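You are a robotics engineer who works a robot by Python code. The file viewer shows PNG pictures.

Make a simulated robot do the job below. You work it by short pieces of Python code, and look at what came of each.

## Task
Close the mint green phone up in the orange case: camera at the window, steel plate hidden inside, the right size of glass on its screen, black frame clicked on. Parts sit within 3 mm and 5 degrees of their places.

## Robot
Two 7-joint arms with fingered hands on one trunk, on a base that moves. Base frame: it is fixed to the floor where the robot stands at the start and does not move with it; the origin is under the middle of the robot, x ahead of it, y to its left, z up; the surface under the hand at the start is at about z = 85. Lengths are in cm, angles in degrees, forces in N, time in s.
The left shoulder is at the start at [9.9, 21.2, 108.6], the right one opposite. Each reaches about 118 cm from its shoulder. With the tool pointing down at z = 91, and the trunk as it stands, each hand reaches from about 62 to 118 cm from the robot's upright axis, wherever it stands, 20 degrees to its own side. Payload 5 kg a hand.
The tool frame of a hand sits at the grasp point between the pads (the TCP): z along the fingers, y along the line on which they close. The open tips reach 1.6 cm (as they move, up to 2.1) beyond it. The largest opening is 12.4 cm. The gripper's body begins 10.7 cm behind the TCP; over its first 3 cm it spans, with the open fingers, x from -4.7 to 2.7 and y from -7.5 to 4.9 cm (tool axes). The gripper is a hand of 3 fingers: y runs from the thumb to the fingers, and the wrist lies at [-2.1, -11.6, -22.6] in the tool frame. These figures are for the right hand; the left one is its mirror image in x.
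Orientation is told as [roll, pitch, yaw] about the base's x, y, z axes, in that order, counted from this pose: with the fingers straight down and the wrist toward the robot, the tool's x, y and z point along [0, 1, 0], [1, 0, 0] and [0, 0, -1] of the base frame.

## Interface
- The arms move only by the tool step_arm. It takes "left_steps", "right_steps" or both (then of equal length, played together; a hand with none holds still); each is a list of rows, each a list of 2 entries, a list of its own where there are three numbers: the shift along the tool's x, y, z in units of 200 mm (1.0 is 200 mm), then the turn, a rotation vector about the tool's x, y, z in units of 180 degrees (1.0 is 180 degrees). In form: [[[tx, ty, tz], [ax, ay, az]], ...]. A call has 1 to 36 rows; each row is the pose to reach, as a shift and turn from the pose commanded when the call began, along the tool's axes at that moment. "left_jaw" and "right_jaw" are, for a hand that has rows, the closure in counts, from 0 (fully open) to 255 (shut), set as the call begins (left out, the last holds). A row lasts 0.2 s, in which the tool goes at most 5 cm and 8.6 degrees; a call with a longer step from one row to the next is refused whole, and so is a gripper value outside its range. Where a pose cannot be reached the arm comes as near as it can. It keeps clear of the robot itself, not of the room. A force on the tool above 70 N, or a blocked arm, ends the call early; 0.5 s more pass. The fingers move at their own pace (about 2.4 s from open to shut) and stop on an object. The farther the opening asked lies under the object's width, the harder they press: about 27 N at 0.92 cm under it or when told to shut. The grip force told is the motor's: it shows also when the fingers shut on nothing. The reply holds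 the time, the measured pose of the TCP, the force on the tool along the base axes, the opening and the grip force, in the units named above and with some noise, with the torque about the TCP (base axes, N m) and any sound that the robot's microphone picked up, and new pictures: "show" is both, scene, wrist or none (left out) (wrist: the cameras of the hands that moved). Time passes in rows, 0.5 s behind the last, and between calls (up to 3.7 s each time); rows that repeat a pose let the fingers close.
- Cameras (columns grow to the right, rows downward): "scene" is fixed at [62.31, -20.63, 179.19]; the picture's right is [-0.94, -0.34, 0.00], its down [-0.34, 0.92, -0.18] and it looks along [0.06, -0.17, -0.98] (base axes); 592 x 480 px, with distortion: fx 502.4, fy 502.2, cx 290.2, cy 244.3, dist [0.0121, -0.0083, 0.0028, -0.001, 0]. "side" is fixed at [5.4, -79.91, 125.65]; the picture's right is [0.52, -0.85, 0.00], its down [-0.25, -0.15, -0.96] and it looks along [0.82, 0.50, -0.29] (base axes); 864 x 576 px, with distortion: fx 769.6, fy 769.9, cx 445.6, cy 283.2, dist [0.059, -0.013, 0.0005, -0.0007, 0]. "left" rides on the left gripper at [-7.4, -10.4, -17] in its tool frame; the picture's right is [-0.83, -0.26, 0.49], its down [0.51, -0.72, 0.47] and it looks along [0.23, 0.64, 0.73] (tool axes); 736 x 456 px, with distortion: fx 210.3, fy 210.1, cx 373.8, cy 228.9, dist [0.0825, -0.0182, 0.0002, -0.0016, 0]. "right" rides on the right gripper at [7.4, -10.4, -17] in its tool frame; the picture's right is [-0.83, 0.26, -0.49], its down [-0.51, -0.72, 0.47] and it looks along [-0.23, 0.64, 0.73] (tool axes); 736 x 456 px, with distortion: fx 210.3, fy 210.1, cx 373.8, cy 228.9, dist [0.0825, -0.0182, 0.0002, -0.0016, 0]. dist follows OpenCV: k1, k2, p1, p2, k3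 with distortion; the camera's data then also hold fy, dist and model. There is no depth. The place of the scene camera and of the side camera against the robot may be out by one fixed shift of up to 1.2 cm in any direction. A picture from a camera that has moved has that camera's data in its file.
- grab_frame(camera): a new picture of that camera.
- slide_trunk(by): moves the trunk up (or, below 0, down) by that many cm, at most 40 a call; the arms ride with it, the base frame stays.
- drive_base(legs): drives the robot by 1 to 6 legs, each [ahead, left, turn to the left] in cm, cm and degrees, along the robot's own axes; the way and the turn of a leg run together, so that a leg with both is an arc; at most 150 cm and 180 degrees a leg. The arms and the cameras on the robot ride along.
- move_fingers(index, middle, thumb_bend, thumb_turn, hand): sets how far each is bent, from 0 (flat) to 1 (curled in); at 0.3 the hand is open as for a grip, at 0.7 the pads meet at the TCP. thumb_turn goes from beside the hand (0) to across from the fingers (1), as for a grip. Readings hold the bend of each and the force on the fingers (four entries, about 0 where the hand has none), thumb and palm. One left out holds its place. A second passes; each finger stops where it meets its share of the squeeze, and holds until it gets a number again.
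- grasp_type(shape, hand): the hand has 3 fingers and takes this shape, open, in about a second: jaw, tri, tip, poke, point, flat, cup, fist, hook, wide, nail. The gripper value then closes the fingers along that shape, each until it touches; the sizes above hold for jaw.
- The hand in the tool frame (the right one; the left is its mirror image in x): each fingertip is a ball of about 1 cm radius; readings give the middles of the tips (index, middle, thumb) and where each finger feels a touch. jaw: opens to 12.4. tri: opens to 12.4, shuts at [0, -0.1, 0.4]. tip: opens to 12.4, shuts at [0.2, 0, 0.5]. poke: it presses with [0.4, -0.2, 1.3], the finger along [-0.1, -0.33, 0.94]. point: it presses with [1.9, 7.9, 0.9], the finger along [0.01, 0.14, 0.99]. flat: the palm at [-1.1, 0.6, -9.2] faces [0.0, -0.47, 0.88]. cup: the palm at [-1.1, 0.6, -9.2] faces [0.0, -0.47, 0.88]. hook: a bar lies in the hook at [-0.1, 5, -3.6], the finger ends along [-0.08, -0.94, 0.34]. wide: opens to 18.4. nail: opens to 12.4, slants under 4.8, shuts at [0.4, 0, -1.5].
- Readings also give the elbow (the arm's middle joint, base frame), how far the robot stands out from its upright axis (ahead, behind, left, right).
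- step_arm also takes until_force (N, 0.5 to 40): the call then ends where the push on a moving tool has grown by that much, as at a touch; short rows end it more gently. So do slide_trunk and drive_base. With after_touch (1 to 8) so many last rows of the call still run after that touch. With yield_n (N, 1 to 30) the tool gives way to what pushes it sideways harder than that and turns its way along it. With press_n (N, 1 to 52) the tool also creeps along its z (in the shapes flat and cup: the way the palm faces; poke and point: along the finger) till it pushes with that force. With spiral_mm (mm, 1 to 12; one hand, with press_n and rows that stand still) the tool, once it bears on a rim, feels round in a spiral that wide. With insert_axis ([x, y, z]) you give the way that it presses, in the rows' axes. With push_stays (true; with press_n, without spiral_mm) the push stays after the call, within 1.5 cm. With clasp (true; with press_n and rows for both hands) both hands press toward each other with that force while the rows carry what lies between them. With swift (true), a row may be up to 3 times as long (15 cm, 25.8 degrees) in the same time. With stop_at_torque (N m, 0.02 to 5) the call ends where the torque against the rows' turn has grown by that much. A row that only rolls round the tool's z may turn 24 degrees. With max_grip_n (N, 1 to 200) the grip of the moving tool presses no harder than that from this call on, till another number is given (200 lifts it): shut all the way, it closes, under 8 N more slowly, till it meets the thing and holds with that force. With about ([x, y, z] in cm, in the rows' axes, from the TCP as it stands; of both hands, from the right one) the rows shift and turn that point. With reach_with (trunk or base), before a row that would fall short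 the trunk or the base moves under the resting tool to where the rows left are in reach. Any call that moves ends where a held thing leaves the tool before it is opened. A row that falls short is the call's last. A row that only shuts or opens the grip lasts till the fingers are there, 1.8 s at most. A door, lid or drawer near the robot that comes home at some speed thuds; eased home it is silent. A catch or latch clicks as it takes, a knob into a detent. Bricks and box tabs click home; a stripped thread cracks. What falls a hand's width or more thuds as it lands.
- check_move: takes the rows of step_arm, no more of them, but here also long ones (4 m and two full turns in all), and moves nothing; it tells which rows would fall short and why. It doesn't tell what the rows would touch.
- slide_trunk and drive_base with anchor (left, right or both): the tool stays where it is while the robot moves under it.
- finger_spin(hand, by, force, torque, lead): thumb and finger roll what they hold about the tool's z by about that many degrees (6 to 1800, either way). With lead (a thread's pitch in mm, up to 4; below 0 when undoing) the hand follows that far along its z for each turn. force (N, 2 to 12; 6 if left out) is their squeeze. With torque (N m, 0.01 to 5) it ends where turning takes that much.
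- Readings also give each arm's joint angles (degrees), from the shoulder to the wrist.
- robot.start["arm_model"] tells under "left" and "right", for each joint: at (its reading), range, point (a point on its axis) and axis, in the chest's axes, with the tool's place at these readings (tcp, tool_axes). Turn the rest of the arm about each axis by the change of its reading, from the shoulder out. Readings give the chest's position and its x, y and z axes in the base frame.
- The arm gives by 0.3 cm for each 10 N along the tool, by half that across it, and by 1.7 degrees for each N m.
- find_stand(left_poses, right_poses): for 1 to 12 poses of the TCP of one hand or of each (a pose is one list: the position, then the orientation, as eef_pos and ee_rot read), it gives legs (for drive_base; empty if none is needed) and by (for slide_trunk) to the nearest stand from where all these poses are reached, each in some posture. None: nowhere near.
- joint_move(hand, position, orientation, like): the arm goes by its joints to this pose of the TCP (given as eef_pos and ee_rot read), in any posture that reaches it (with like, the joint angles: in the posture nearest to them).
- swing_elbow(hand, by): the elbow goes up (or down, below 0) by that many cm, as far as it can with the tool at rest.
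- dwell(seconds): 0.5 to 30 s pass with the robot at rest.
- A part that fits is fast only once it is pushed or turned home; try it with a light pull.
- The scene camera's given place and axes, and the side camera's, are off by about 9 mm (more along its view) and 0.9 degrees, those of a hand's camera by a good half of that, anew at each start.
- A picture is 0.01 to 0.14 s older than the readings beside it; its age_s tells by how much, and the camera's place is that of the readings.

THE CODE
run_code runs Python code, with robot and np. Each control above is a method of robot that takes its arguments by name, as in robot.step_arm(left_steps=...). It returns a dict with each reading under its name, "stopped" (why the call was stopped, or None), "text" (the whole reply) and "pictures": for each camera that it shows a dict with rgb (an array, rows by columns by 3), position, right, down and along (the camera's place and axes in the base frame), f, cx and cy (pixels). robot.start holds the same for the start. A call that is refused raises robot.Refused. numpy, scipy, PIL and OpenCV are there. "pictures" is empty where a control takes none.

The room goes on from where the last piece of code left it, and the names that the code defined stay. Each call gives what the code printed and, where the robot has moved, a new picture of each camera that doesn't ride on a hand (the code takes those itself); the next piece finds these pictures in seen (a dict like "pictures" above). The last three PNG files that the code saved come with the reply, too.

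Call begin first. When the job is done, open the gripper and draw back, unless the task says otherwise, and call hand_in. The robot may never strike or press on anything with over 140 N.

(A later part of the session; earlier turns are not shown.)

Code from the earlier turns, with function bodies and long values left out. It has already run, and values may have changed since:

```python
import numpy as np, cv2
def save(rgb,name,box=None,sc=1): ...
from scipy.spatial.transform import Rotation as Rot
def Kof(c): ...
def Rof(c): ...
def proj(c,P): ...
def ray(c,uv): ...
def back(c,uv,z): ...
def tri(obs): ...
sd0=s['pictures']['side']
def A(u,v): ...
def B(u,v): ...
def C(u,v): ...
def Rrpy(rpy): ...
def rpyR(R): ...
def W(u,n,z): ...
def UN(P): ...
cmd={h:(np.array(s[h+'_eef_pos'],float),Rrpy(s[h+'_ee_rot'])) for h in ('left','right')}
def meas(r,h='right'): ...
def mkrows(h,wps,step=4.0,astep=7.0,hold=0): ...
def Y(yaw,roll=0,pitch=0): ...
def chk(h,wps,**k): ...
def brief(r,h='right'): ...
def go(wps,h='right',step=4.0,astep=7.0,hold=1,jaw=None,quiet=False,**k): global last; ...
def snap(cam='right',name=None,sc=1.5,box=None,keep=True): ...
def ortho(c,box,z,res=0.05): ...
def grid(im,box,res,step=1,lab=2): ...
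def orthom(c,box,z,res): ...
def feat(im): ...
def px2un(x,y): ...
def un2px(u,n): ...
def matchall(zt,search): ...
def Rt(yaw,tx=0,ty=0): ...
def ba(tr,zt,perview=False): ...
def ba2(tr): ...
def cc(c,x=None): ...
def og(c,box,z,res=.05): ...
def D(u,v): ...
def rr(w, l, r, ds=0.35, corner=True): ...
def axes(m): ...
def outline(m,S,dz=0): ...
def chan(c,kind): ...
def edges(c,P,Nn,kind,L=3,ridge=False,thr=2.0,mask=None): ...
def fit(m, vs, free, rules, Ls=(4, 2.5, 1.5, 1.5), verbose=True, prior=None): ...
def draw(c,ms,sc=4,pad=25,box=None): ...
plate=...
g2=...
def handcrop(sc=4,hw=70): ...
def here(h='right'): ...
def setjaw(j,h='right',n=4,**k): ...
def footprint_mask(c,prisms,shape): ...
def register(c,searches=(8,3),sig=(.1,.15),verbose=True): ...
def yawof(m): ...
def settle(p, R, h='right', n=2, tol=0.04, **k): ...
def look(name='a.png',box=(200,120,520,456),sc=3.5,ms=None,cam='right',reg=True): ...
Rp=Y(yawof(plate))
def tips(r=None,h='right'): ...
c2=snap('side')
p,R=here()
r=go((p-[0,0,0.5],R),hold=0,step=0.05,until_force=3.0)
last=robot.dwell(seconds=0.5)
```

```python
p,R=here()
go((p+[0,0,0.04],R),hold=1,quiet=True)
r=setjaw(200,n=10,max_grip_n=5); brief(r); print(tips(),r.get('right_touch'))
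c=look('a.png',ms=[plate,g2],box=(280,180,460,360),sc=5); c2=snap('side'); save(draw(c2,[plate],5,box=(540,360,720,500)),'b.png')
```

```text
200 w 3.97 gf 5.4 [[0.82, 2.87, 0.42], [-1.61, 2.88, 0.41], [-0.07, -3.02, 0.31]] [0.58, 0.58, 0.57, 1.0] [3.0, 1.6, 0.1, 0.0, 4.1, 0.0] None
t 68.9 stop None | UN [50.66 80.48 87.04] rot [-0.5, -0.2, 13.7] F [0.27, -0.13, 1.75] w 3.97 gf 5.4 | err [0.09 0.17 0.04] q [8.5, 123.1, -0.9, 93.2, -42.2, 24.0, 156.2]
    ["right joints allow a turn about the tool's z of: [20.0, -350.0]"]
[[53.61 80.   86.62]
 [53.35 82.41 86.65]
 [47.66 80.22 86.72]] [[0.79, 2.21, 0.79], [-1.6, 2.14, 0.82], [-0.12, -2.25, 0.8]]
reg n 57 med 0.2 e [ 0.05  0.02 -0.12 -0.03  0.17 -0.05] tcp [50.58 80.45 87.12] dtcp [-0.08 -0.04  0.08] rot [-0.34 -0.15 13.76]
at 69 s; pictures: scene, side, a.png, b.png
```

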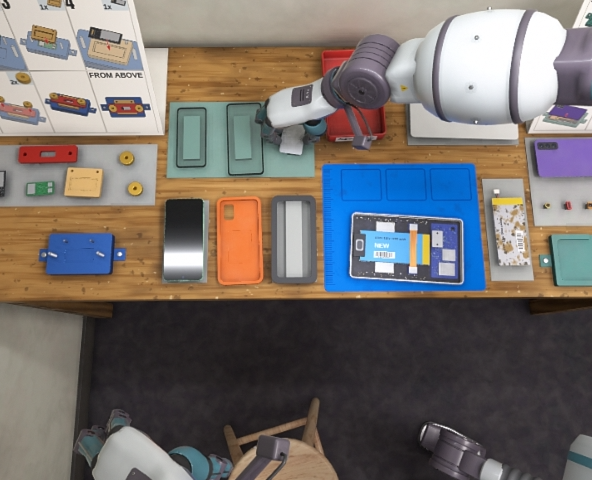

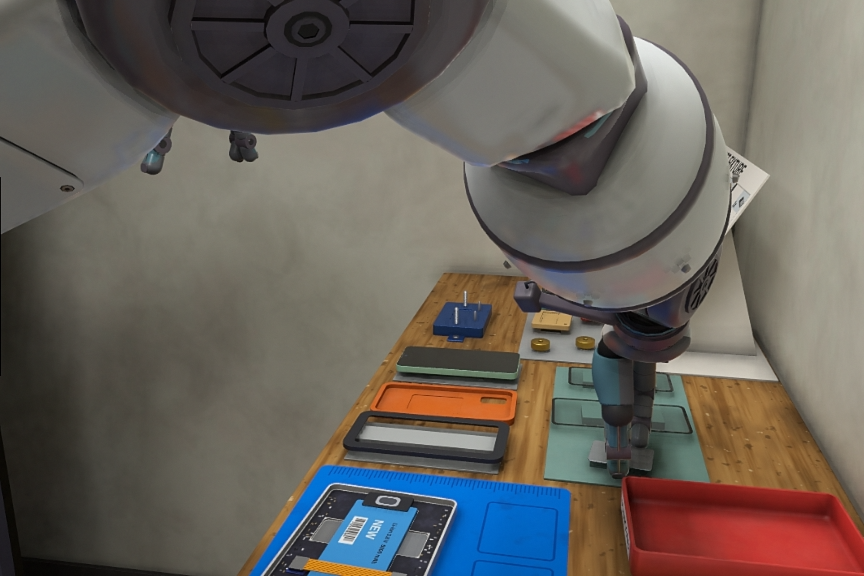

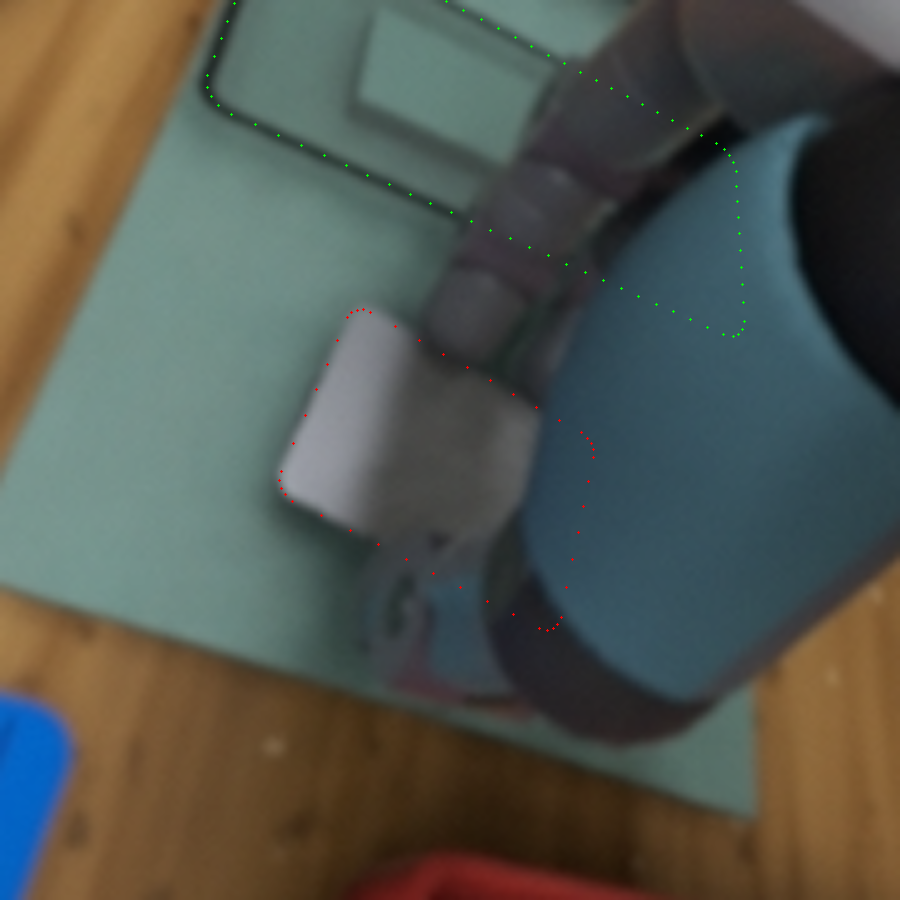

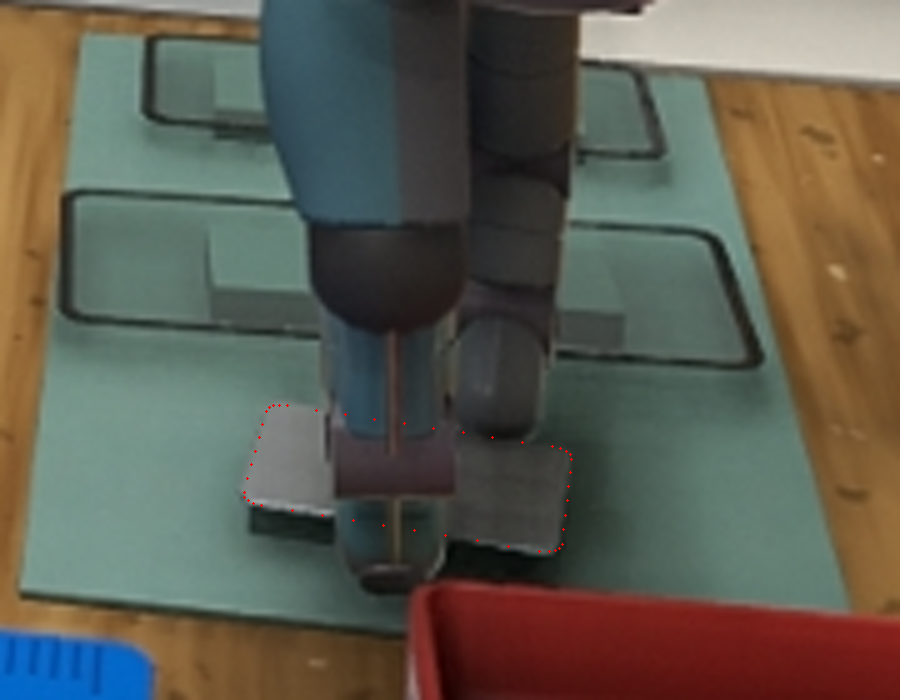

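```python
def st(r=None):
    r=r or last; print('t',r['time_s'],'w',r['right_grip_width'],'gf',r['right_gripper_force'],'tips',r['right_fingertips'],'touch',r.get('right_touch'),'ff',r['right_finger forces'],'F',r.get('right_mean force'),r['stopped'])
cmd['right']=meas(last)
p,R=here()
go((p+[0,0,0.45],R),hold=2,step=0.15); st()
for i in range(3):
    last=robot.dwell(seconds=2); st()
c=look('a.png',ms=[plate,g2],box=(280,180,460,360),sc=5); c2=snap('side'); save(draw(c2,[plate],5,box=(540,360,720,500)),'b.png')
```

```text
t 70.4 stop None | UN [50.68 80.37 87.57] rot [-0.5, -0.3, 13.7] F [0.07, -0.02, 2.48] w 3.37 gf 5.2 | err [ 0.02 -0.11  0.08] q [9.0, 123.3, -1.1, 93.2, -42.1, 24.3, 156.3]
    ["right joints allow a turn about the tool's z of: [20.0, -350.0]"]
t 70.4 w 3.37 gf 5.2 tips [[0.81, 2.38, 0.44], [-1.61, 2.48, 0.39], [-0.06, -2.42, 0.31]] touch [[0.78, 2.05, 1.2], [-1.61, 2.07, 1.37], [0.06, -2.27, 1.2]] ff [0.8, 1.0, 0.0, 0.0, 2.0, 0.1] F [0.07, -0.02, 2.48] None
t 72.4 w 2.63 gf 0.5 tips [[0.91, 2.18, 0.44], [-1.41, 2.24, 0.43], [0.0, -2.27, 0.26]] touch [[0.78, 2.01, 1.21], [-1.76, 1.97, 1.44], [0.02, -2.27, 1.34]] ff [1.5, 2.2, 0.0, 0.0, 2.6, 0.0] F [0.48, -0.14, 3.97] None
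t 74.4 w 2.56 gf 0.3 tips [[0.91, 2.18, 0.44], [-1.61, 2.21, 0.5], [0.0, -2.27, 0.26]] touch [[0.86, 2.07, 1.34], [-1.8, 1.99, 1.41], [-0.02, -2.21, 1.28]] ff [0.8, 1.3, 0.1, 0.1, 3.1, 0.0] F [0.87, 0.29, 4.28] None
t 76.4 w 2.56 gf 0.6 tips [[0.91, 2.18, 0.44], [-1.61, 2.21, 0.5], [0.0, -2.27, 0.26]] touch [[0.92, 1.99, 1.27], [-1.83, 1.98, 1.46], [0.08, -2.2, 1.35]] ff [0.9, 1.3, 0.0, 0.1, 3.1, 0.0] F [1.05, 0.04, 4.01] None
reg n 62 med 0.22 e [ 0.06 -0.04  0.05  0.01  0.11 -0.02] tcp [50.83 80.4  87.62] dtcp [ 0.06  0.02 -0.01] rot [-0.31 -0.25 13.53]
at 76 s; pictures: scene, side, a.png, b.png
```

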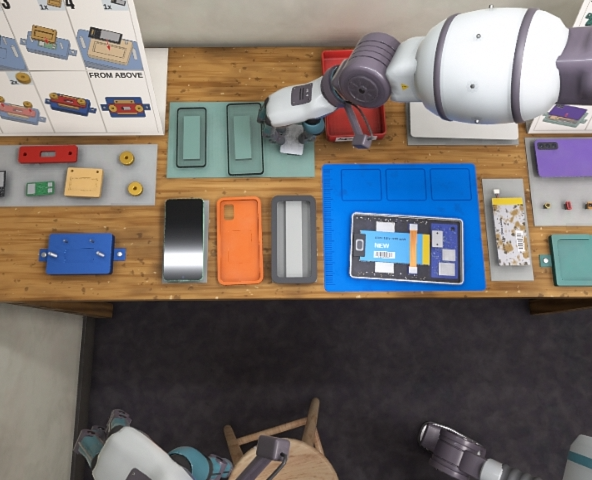

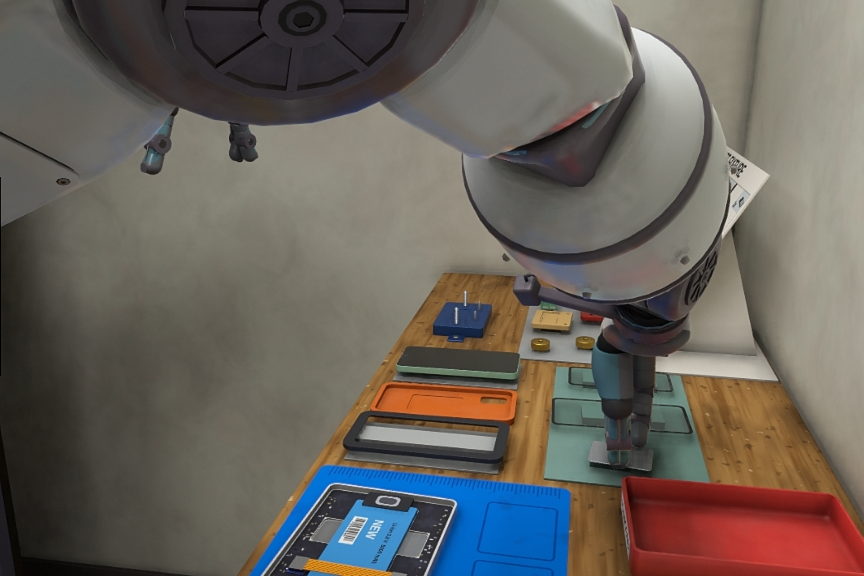

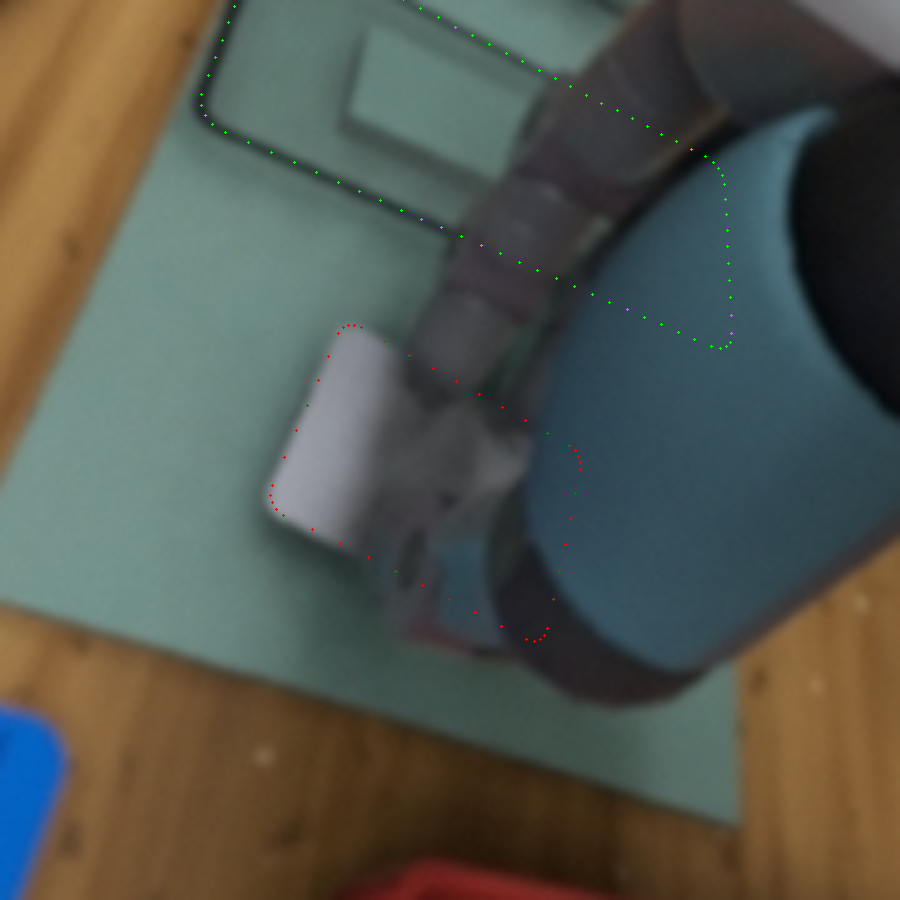

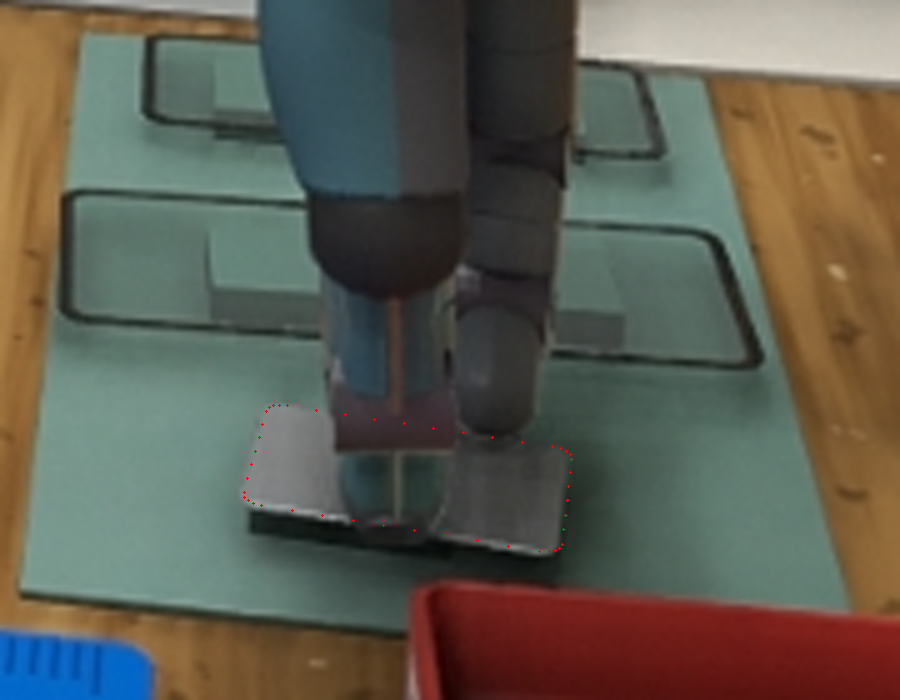

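```python
cmd['right']=meas(last); p,R=here()
go((p+[0,0,1.0],R),hold=1,step=0.3,quiet=True)
setjaw(150,n=6); st()
c=look('a.png',ms=[plate,g2],box=(280,180,460,360),sc=5)
go((W(50.67,80.45,87.3),Rp),hold=2,step=0.5); st()
r=go((W(50.67,80.45,86.5),Rp),hold=0,step=0.05,until_force=4.0); st()
r=go(here(),hold=5,press_n=3); st(); print(tips())
```

```text
150 w 4.78 gf 0.0 [[0.94, 3.56, 0.5], [-1.56, 3.53, 0.53], [-0.06, -3.62, 0.47]] [0.53, 0.54, 0.55, 1.0] [0.0, 0.1, 0.1, 0.1, 0.0, 0.0] None
t 79.8 w 4.78 gf 0.0 tips [[0.94, 3.56, 0.5], [-1.56, 3.53, 0.53], [-0.06, -3.62, 0.47]] touch None ff [0.0, 0.1, 0.1, 0.1, 0.0, 0.0] F [0.04, 0.0, 0.03] None
reg n 62 med 0.22 e [-0.03  0.05 -0.03 -0.11  0.06  0.04] tcp [50.6  80.26 88.02] dtcp [-0.03 -0.05 -0.01] rot [-0.36 -0.35 13.61]
t 80.7 stop None | UN [50.69 80.57 87.32] rot [0.3, -0.1, 14.1] F [0.08, 0.51, -0.05] w 4.78 gf 0.1 | err [0.02 0.12 0.02] q [8.3, 122.5, -0.1, 92.4, -41.5, 25.3, 155.0]
    ["right joints allow a turn about the tool's z of: [20.0, -350.0]"]
t 80.7 w 4.78 gf 0.1 tips [[0.94, 3.56, 0.5], [-1.56, 3.53, 0.53], [-0.06, -3.62, 0.47]] touch None ff [0.0, 0.1, 0.1, 0.0, 0.0, 0.0] F [0.08, 0.51, -0.05] None
t 83.9 stop stopped in row 13 (right hand): the force on the tool changed by as much as was asked; the commanded pose now lies on the row's line, as far along as the tool got | UN [50.73 80.49 86.95] rot [0.3, -0.1, 14.1] F [-0.1, 0.1, 1.4] w 5.1 gf 0.0 | err [0.06 0.04 0.45] q [8.1, 122.6, -0.2, 92.6, -41.4, 24.8, 155.0]
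    ["right joints allow a turn about the tool's z of: [20.0, -350.0]", "stopped in row 13 (right hand): the force on the tool changed by as much as was asked; the commanded pose now lies on the row's line, as far along as the tool got"]
t 83.9 w 5.1 gf 0.0 tips [[0.94, 3.56, 0.5], [-1.56, 3.53, 0.53], [-0.04, -3.72, 0.39]] touch [[1.4, 3.72, 1.68], None, None] ff [0.7, 0.0, 0.0, 0.1, 0.1, 0.0] F None stopped in row 13 (right hand): the force on the tool changed by as much as was asked; the commanded pose now lies on the row's line, as far along as the tool got
t 85.2 stop None | UN [50.8  80.47 86.88] rot [0.1, -0.2, 14.0] F [0.21, -0.24, 2.56] w 5.06 gf 0.1 | err [ 0.07 -0.02 -0.07] q [7.9, 122.5, -0.1, 92.5, -41.3, 24.7, 154.8]
    ["right joints allow a turn about the tool's z of: [20.0, -350.0]"]
t 85.2 w 5.06 gf 0.1 tips [[0.94, 3.56, 0.5], [-1.56, 3.53, 0.53], [0.01, -3.67, 0.21]] touch [[1.51, 3.73, 1.52], None, [0.48, -4.11, 1.64]] ff [2.5, 0.0, 0.1, 0.0, 1.6, 0.0] F [0.21, -0.24, 2.56] None
[[54.44 79.92 86.39]
 [54.14 82.4  86.36]
 [47.15 80.06 86.66]]
at 85 s; pictures: scene, side, a.png
```

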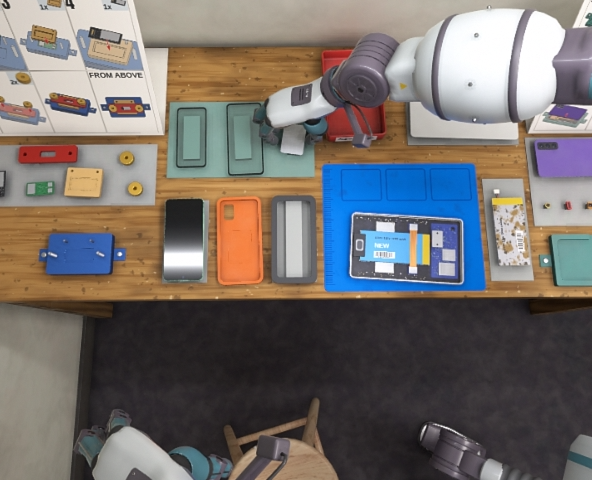

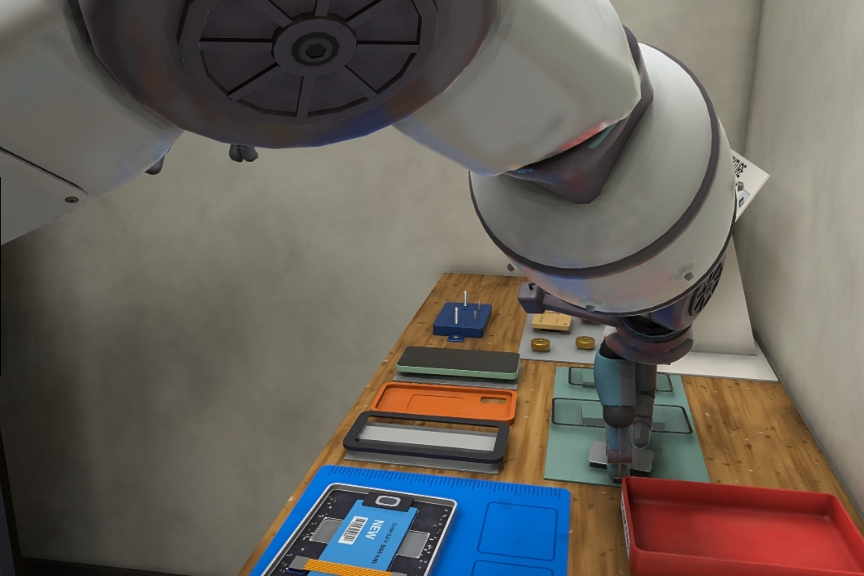

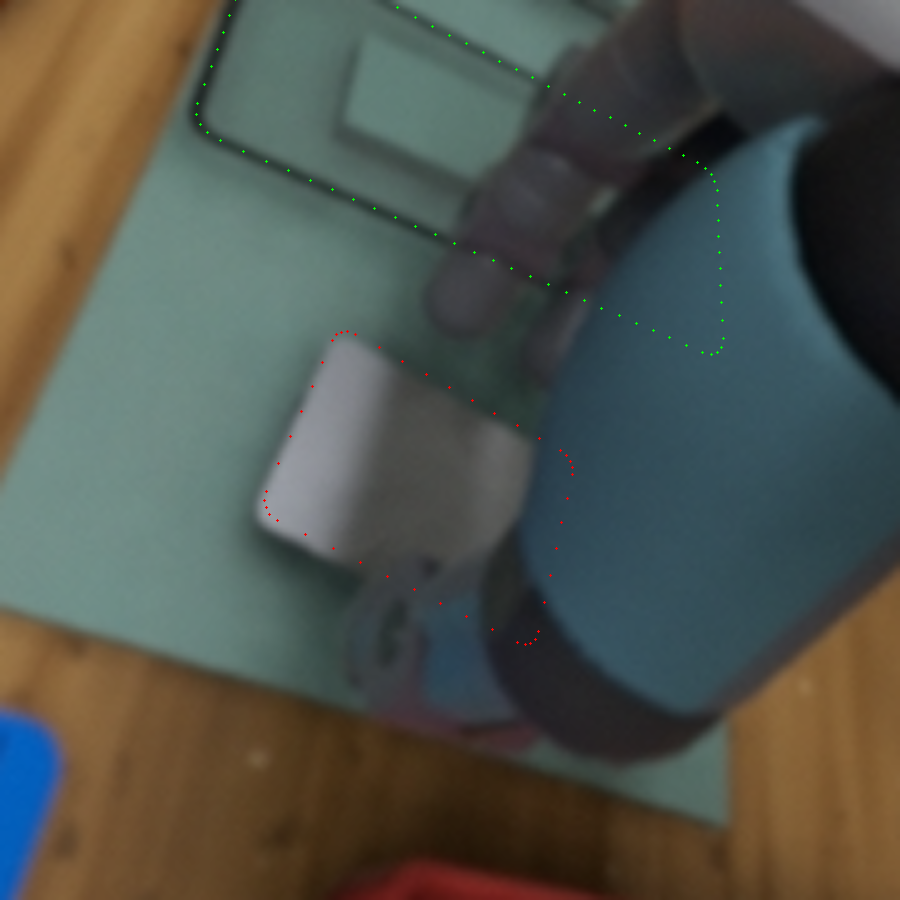

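```python
r=go(here(),hold=10,jaw=195,press_n=3,max_grip_n=5); st(); print(tips())
r=go(here(),hold=8,press_n=4); st(); print(tips())
c=look('a.png',ms=[plate,g2],box=(280,180,460,360),sc=5); c2=snap('side'); save(draw(c2,[plate],5,box=(540,360,720,500)),'b.png')
```

```text
t 87.6 stop None | UN [50.58 80.38 86.94] rot [0.1, -0.1, 14.1] F [0.33, -0.25, 2.86] w 4.02 gf 5.6 | err [-0.22 -0.09  0.06] q [8.0, 122.6, -0.2, 92.6, -41.2, 24.8, 154.8]
    ["right joints allow a turn about the tool's z of: [20.0, -350.0]"]
t 87.6 w 4.02 gf 5.6 tips [[0.83, 2.77, 0.47], [-1.61, 2.75, 0.41], [-0.01, -3.22, 0.32]] touch [[0.88, 2.19, 0.77], [-1.61, 2.02, 0.63], [0.13, -2.81, 0.97]] ff [3.1, 2.4, 0.0, 0.0, 7.9, 0.0] F [0.33, -0.25, 2.86] None
[[53.42 79.85 86.48]
 [53.14 82.27 86.53]
 [47.37 80.05 86.61]]
t 89.8 stop None | UN [50.58 80.37 86.94] rot [0.1, -0.1, 14.2] F [0.19, -0.64, 3.96] w 4.02 gf 5.0 | err [ 0.   -0.01  0.  ] q [7.9, 122.7, -0.2, 92.5, -41.2, 24.8, 154.8]
    ["right joints allow a turn about the tool's z of: [20.0, -350.0]"]
t 89.8 w 4.02 gf 5.0 tips [[0.83, 2.77, 0.47], [-1.61, 2.75, 0.41], [-0.01, -3.22, 0.32]] touch [[1.0, 2.18, 0.66], [-1.59, 2.0, 0.58], [0.11, -2.64, 0.79]] ff [3.2, 2.3, 0.1, 0.0, 6.9, 0.0] F [0.19, -0.64, 3.96] None
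[[53.42 79.83 86.48]
 [53.15 82.26 86.53]
 [47.38 80.04 86.61]]
reg n 56 med 0.23 e [ 0.1   0.03 -0.11  0.12  0.19 -0.01] tcp [50.46 80.39 87.01] dtcp [-0.12  0.02  0.07] rot [ 0.21  0.09 14.23]
at 90 s; pictures: scene, side, a.png, b.png
```

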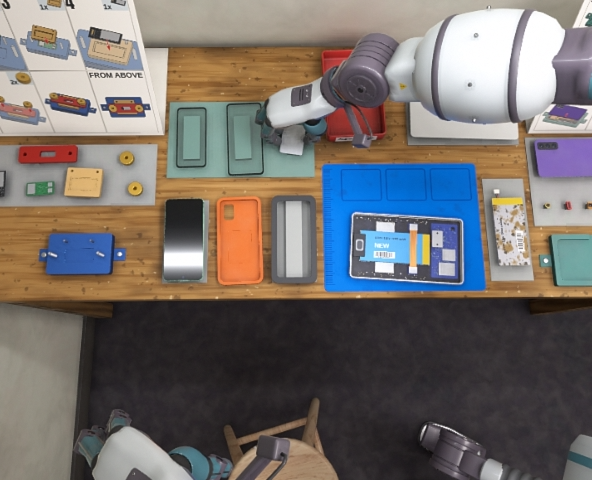

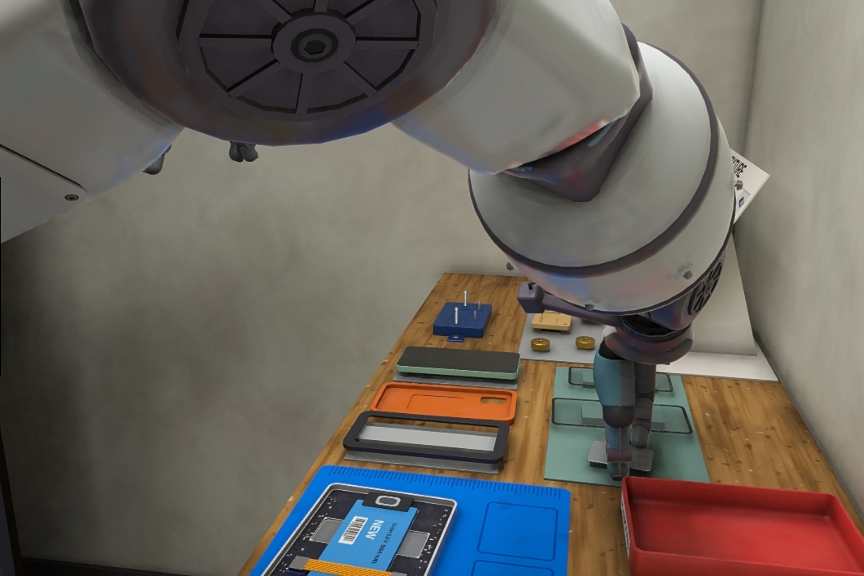

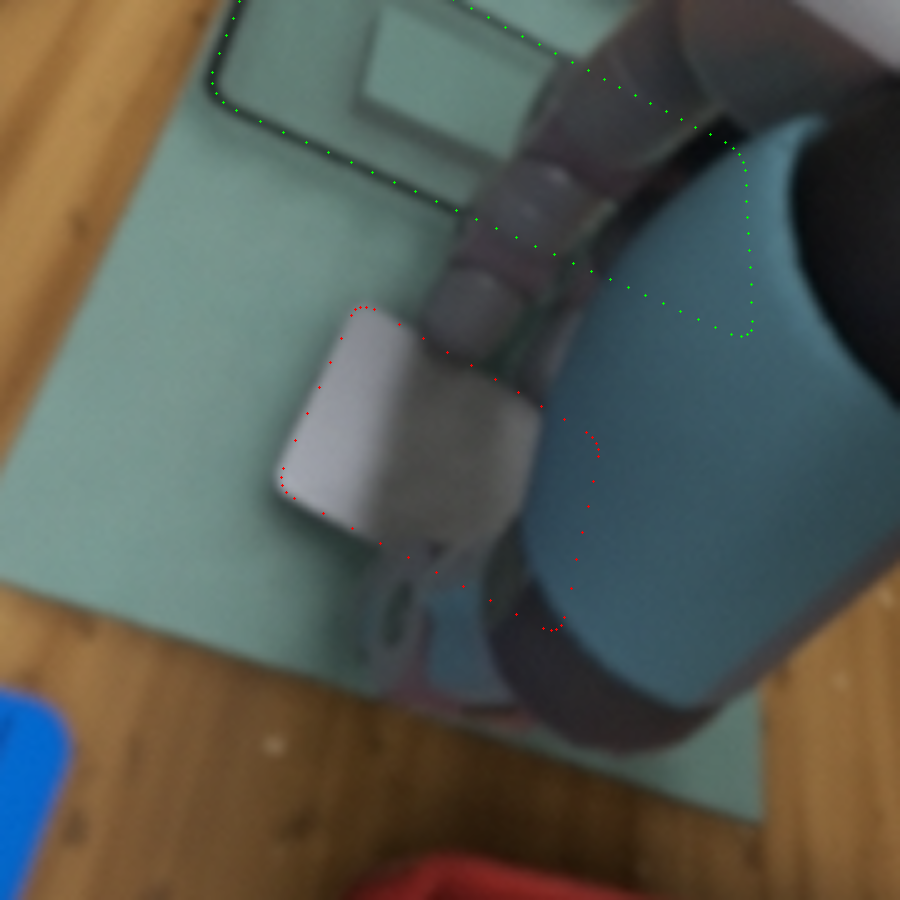

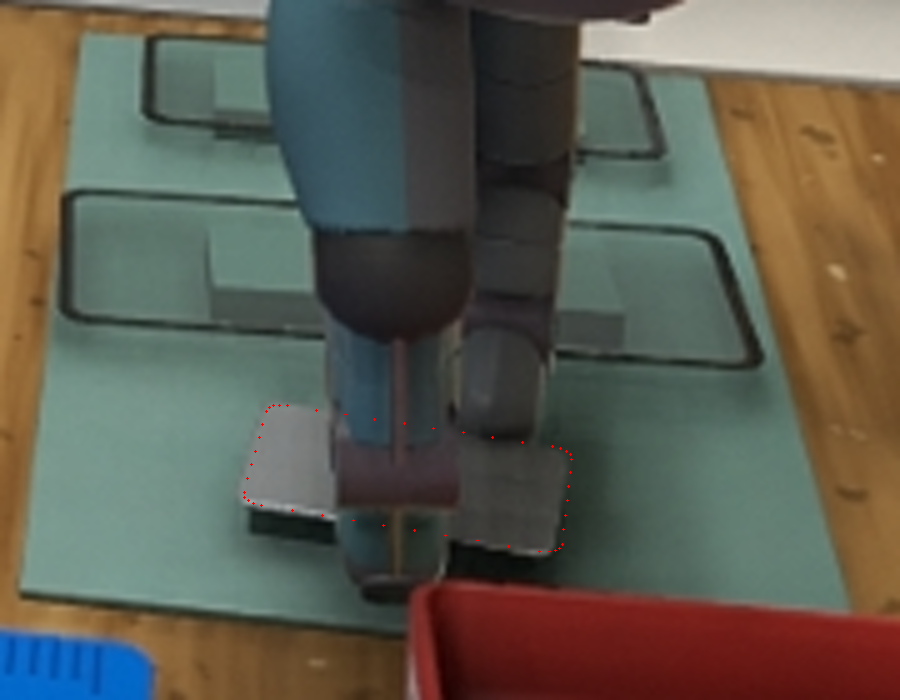

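```python
p,R=here()
go((p+[0,0,0.55],R),hold=2,step=0.3); st()
for i in range(2):
    last=robot.dwell(seconds=1.5); st()
c=look('a.png',ms=[plate,g2],box=(280,180,460,360),sc=5); c2=snap('side'); save(draw(c2,[plate],5,box=(540,360,720,500)),'b.png')
```

```text
t 91.3 stop stopped in row 4 (right hand): the held thing left the tool; the commanded pose is now the measured one | UN [50.72 80.25 87.31] rot [0.1, -0.1, 14.1] F [-0.06, 0.23, 0.77] w 3.2 gf 5.2 | err [ 0.14 -0.12 -0.18] q [8.4, 122.8, -0.4, 92.6, -41.0, 25.0, 154.8]
    ["right joints allow a turn about the tool's z of: [20.0, -350.0]", 'stopped in row 4 (right hand): the held thing left the tool; the commanded pose is now the measured one']
t 91.3 w 3.2 gf 5.2 tips [[0.88, 2.23, 0.38], [-1.57, 2.3, 0.37], [0.04, -2.35, 0.33]] touch [None, None, [-0.03, -2.01, 1.1]] ff [0.1, 0.0, 0.0, 0.1, 0.8, 0.0] F [-0.06, 0.23, 0.77] stopped in row 4 (right hand): the held thing left the tool; the commanded pose is now the measured one
t 92.8 w 2.92 gf 0.1 tips [[1.0, 2.33, 0.55], [-1.63, 2.35, 0.46], [0.04, -2.66, 0.35]] touch [None, None, [0.06, -1.92, 1.27]] ff [0.0, 0.1, 0.0, 0.0, 0.4, 0.0] F [-0.16, -0.09, 0.49] None
t 94.4 w 2.87 gf 0.0 tips [[1.0, 2.33, 0.55], [-1.63, 2.35, 0.46], [0.0, -2.48, 0.39]] touch [None, None, [0.03, -1.92, 1.22]] ff [0.1, 0.1, 0.0, 0.0, 0.6, 0.0] F [-0.37, -0.19, 0.33] None
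reg n 57 med 0.21 e [ 0.04  0.04  0.05  0.05  0.01 -0.07] tcp [50.72 80.31 87.26] dtcp [-0.01  0.06 -0.05] rot [ 0.14 -0.07 14.03]
at 94 s; pictures: scene, side, a.png, b.png
```

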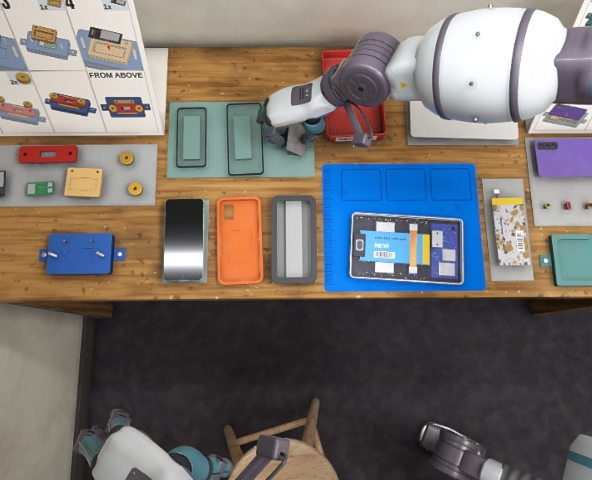

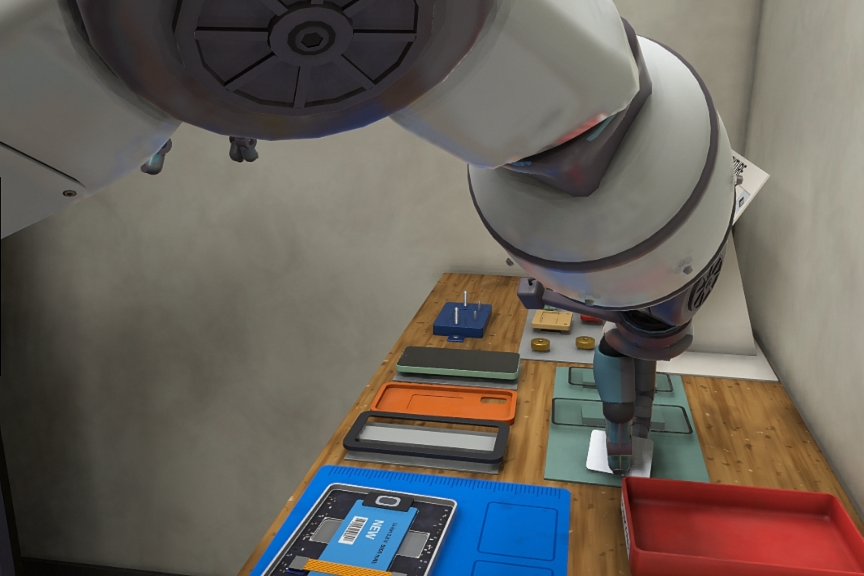

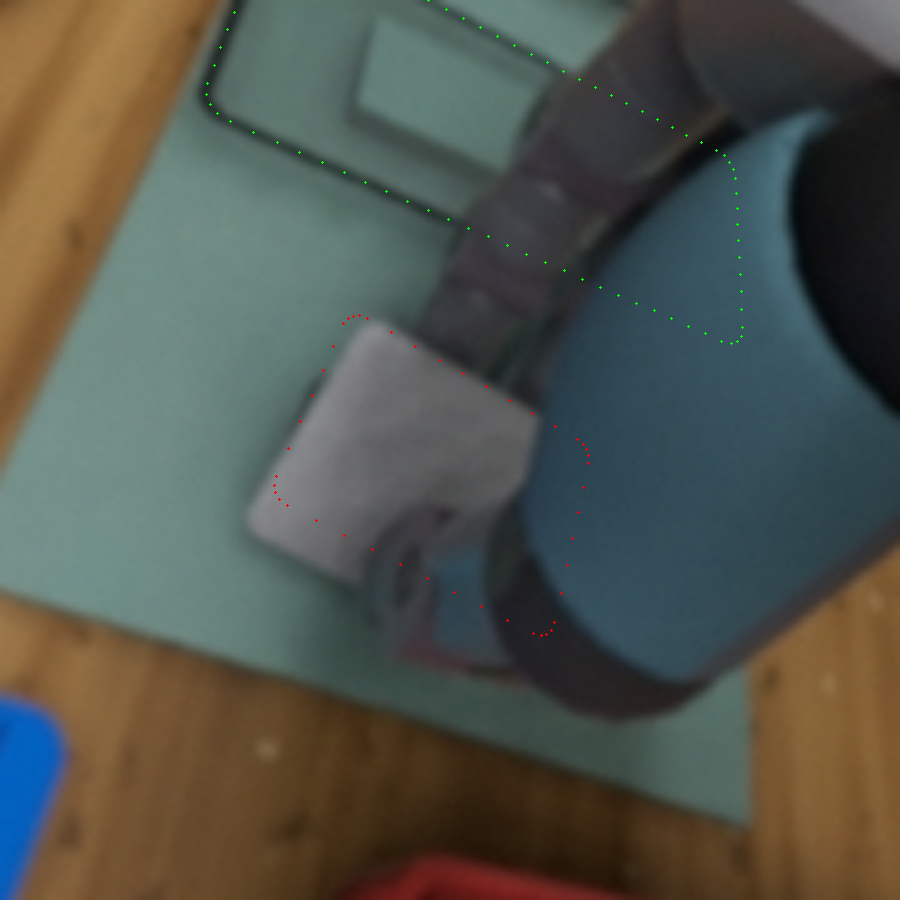

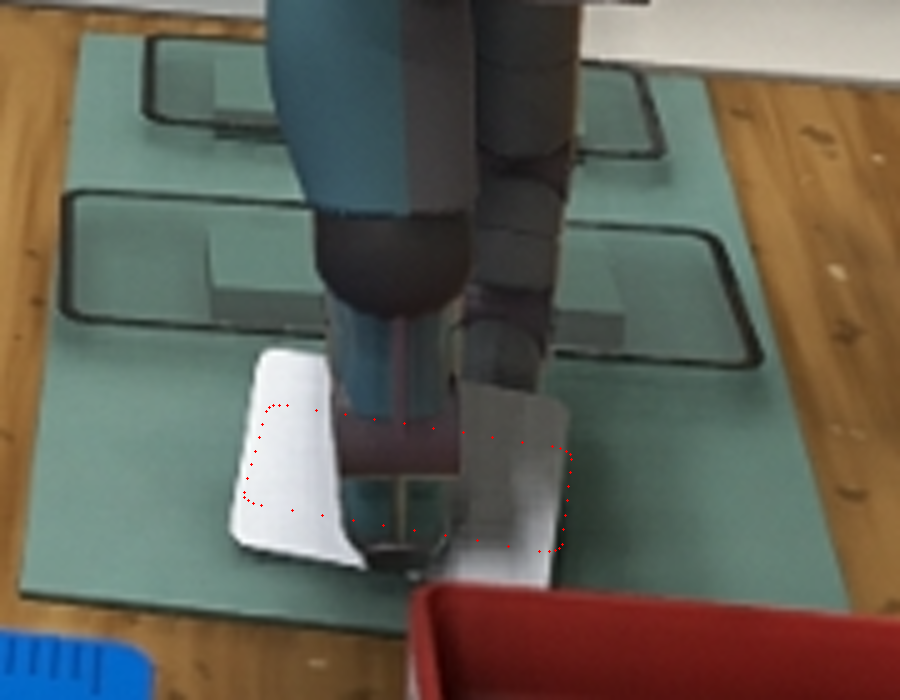

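```python
def tri2(a,b): 
    P,e=tri([(cc(c),a),(cc(c2),b)]); return UN(P),e
f1=lambda x,y:(280+x/5-.4,180+y/5-.4); f2=lambda x,y:(540+x/5-.4,360+y/5-.4)
print(tri2(f1(363,313),f2(258,347)),tri2(f1(243,527),f2(226,547)))
cmd['right']=meas(last); p,R=here()
go((p+[0,0,1.0],R),hold=2,step=0.1); st()
c=snap(); register(c); c2=snap('side'); save(draw(c2,[plate],5,box=(540,360,720,500)),'b.png')
go((p+[0,0,5.0],R),hold=2,step=1,jaw=150); st()
c=look('a.png',ms=[plate,g2],box=(250,200,430,380),sc=5); c2=snap('side'); save(draw(c2,[plate],5,box=(540,360,720,500)),'c.png')
```

```text
(array([51.92, 77.39, 88.16]), [array([-0.3, -0. ]), array([ 0.2, -0.1])]) (array([48.43, 77.03, 85.49]), [array([-1.1, -0.1]), array([ 1. , -0.2])])
t 96.9 stop None | UN [50.55 80.33 88.11] rot [0.1, -0.1, 14.1] F [0.03, 0.04, 0.0] w 2.87 gf 0.0 | err [-0.18  0.08 -0.2 ] q [9.4, 123.1, -0.7, 92.6, -40.7, 25.7, 154.9]
    ["right joints allow a turn about the tool's z of: [20.0, -350.0]"]
t 96.9 w 2.87 gf 0.0 tips [[1.0, 2.33, 0.55], [-1.63, 2.35, 0.46], [0.0, -2.63, 0.39]] touch None ff [0.0, 0.0, 0.0, 0.0, 0.0, 0.0] F [0.03, 0.04, 0.0] None
reg n 60 med 0.21 e [-0.07 -0.1   0.02 -0.06  0.07 -0.05] tcp [50.65 80.2  88.1 ] dtcp [ 0.09 -0.12 -0.01] rot [ 0.2  -0.12 14.12]
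t 98.3 stop None | UN [50.63 80.26 92.21] rot [0.1, -0.1, 14.1] F [-0.26, -0.22, -0.16] w 4.82 gf 0.1 | err [-0.1   0.02 -0.1 ] q [13.1, 124.6, -1.7, 92.4, -39.4, 28.8, 155.1]
    ["right joints allow a turn about the tool's z of: [20.0, -350.0]"]
t 98.3 w 4.82 gf 0.1 tips [[0.88, 3.44, 0.47], [-1.6, 3.47, 0.49], [0.07, -3.63, 0.43]] touch None ff [0.0, 0.0, 0.0, 0.0, 0.0, 0.0] F [-0.26, -0.22, -0.16] None
reg n 68 med 0.13 e [-0.04 -0.05 -0.1  -0.09  0.13 -0.11] tcp [50.62 80.11 92.28] dtcp [-0.01 -0.15  0.07] rot [ 0.29 -0.13 14.13]
at 98 s; pictures: scene, side, b.png, a.png, c.png
```

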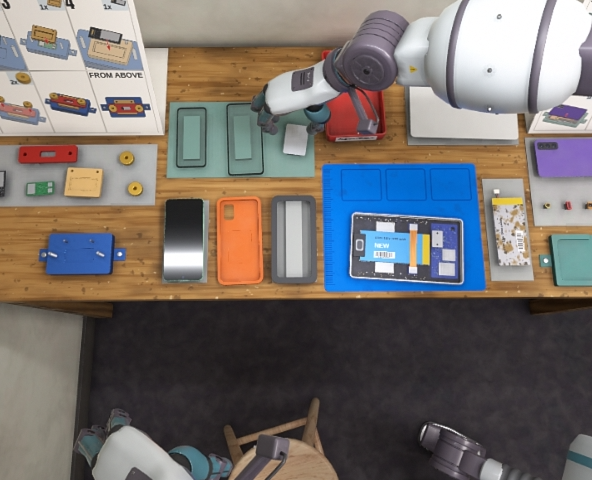

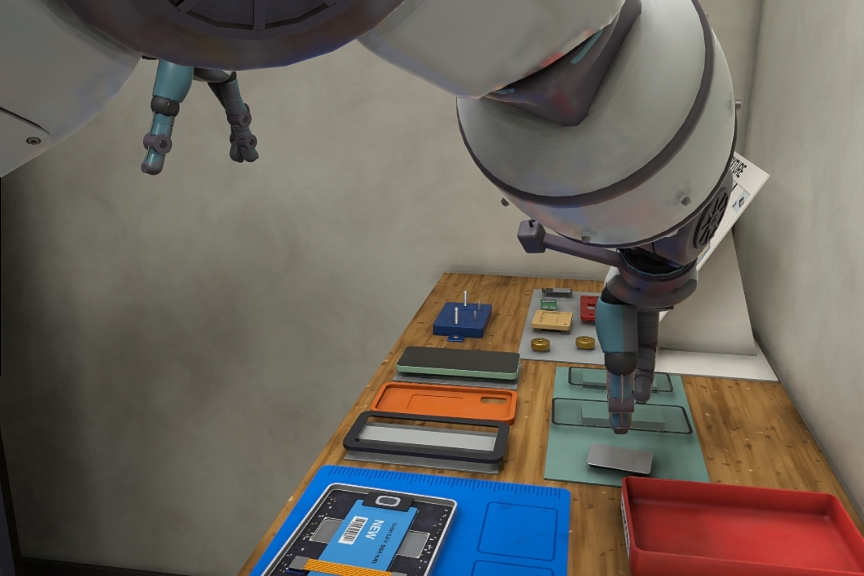

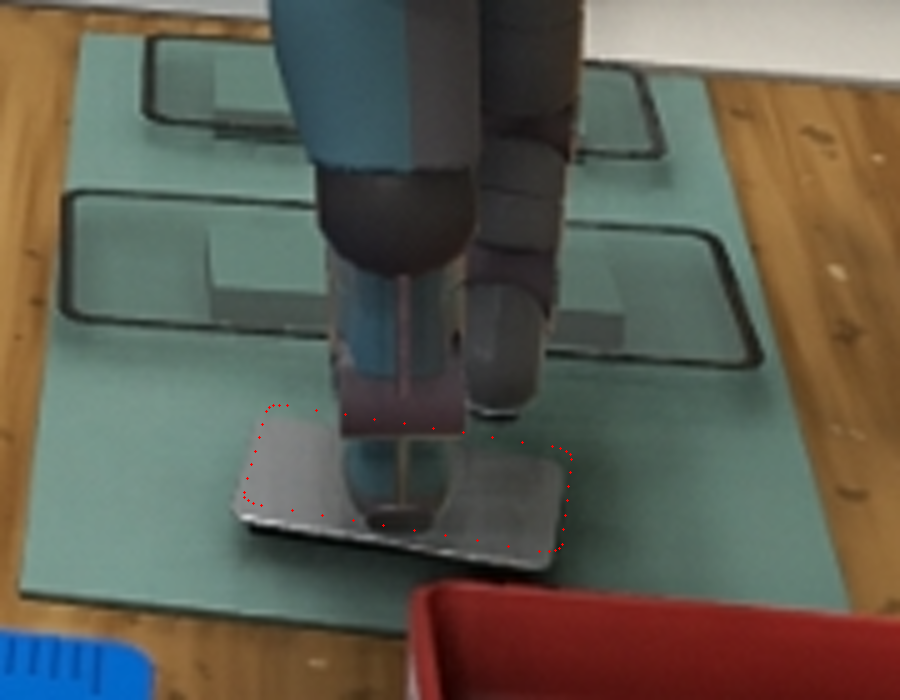

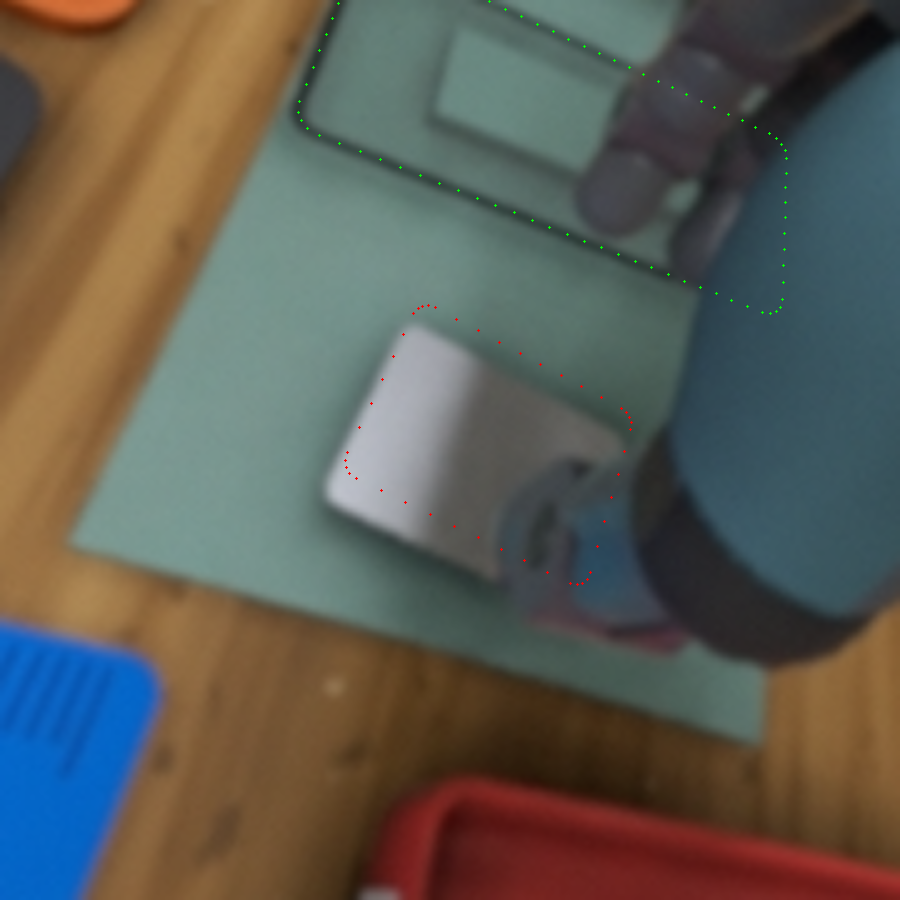

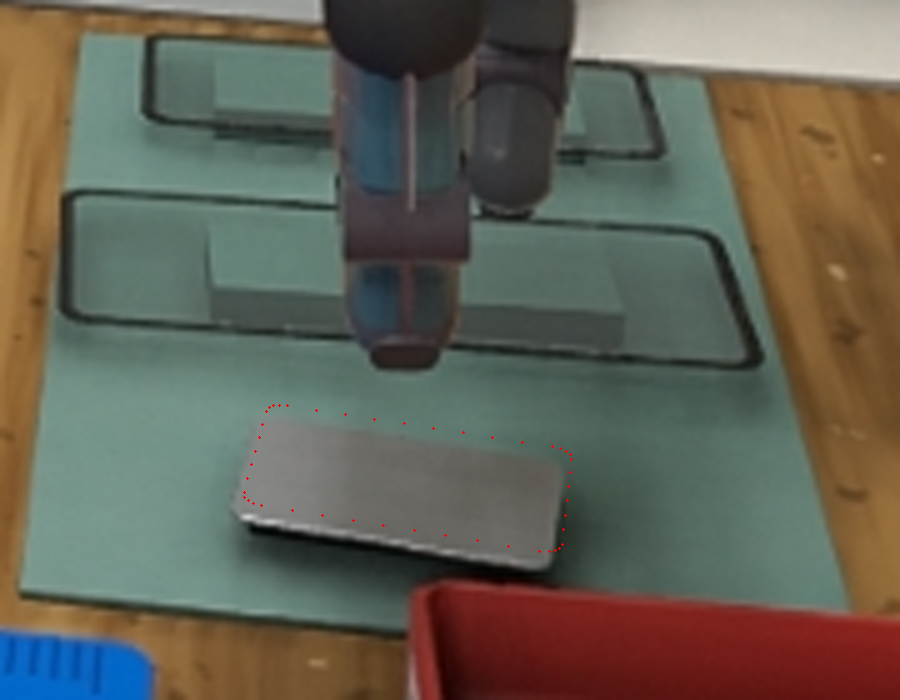

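```python
go([(W(50,76,96),Y(40)),(W(46,66,97),Y(110))],hold=1,max_grip_n=200)
Rv=Rt(104,0,-20)
print(UN(Rv[:,0]), UN(W(46,64,99)-cc(sd0)['position'])/np.linalg.norm(W(46,64,99)-cc(sd0)['position']))
Rv=Rt(104,0,20); print(UN(Rv[:,0]))
print(chk('right',[(W(46,64,99),Rt(100,0,-20))])); print(chk('right',[(W(46,64,99),Rt(100,0,20))]))
```

```text
t 101.9 stop None | UN [45.94 65.97 96.84] rot [-0.1, -0.1, 110.1] F [-1.3, 1.1, -0.1] w 4.83 gf 0.0 | err [-0.06 -0.03 -0.16] q [-3.4, 119.9, 30.3, 86.3, -29.4, 86.4, 76.6]
    ["right joints allow a turn about the tool's z of: [100.0, -270.0]"]
[-0.93 -0.1  -0.34] [ 0.92 -0.16 -0.35]
[-0.93 -0.1   0.34]
every row is in reach
right fingertips at the last pose, as now bent (base frame): [[64.0, -41.0, 98.2], [66.3, -40.6, 99.0], [66.0, -47.9, 98.6]]
every row is in reach
right fingertips at the last pose, as now bent (base frame): [[63.6, -41.1, 98.8], [66.0, -40.7, 97.9], [65.7, -47.9, 98.6]]
at 102 s; pictures: scene, side
```

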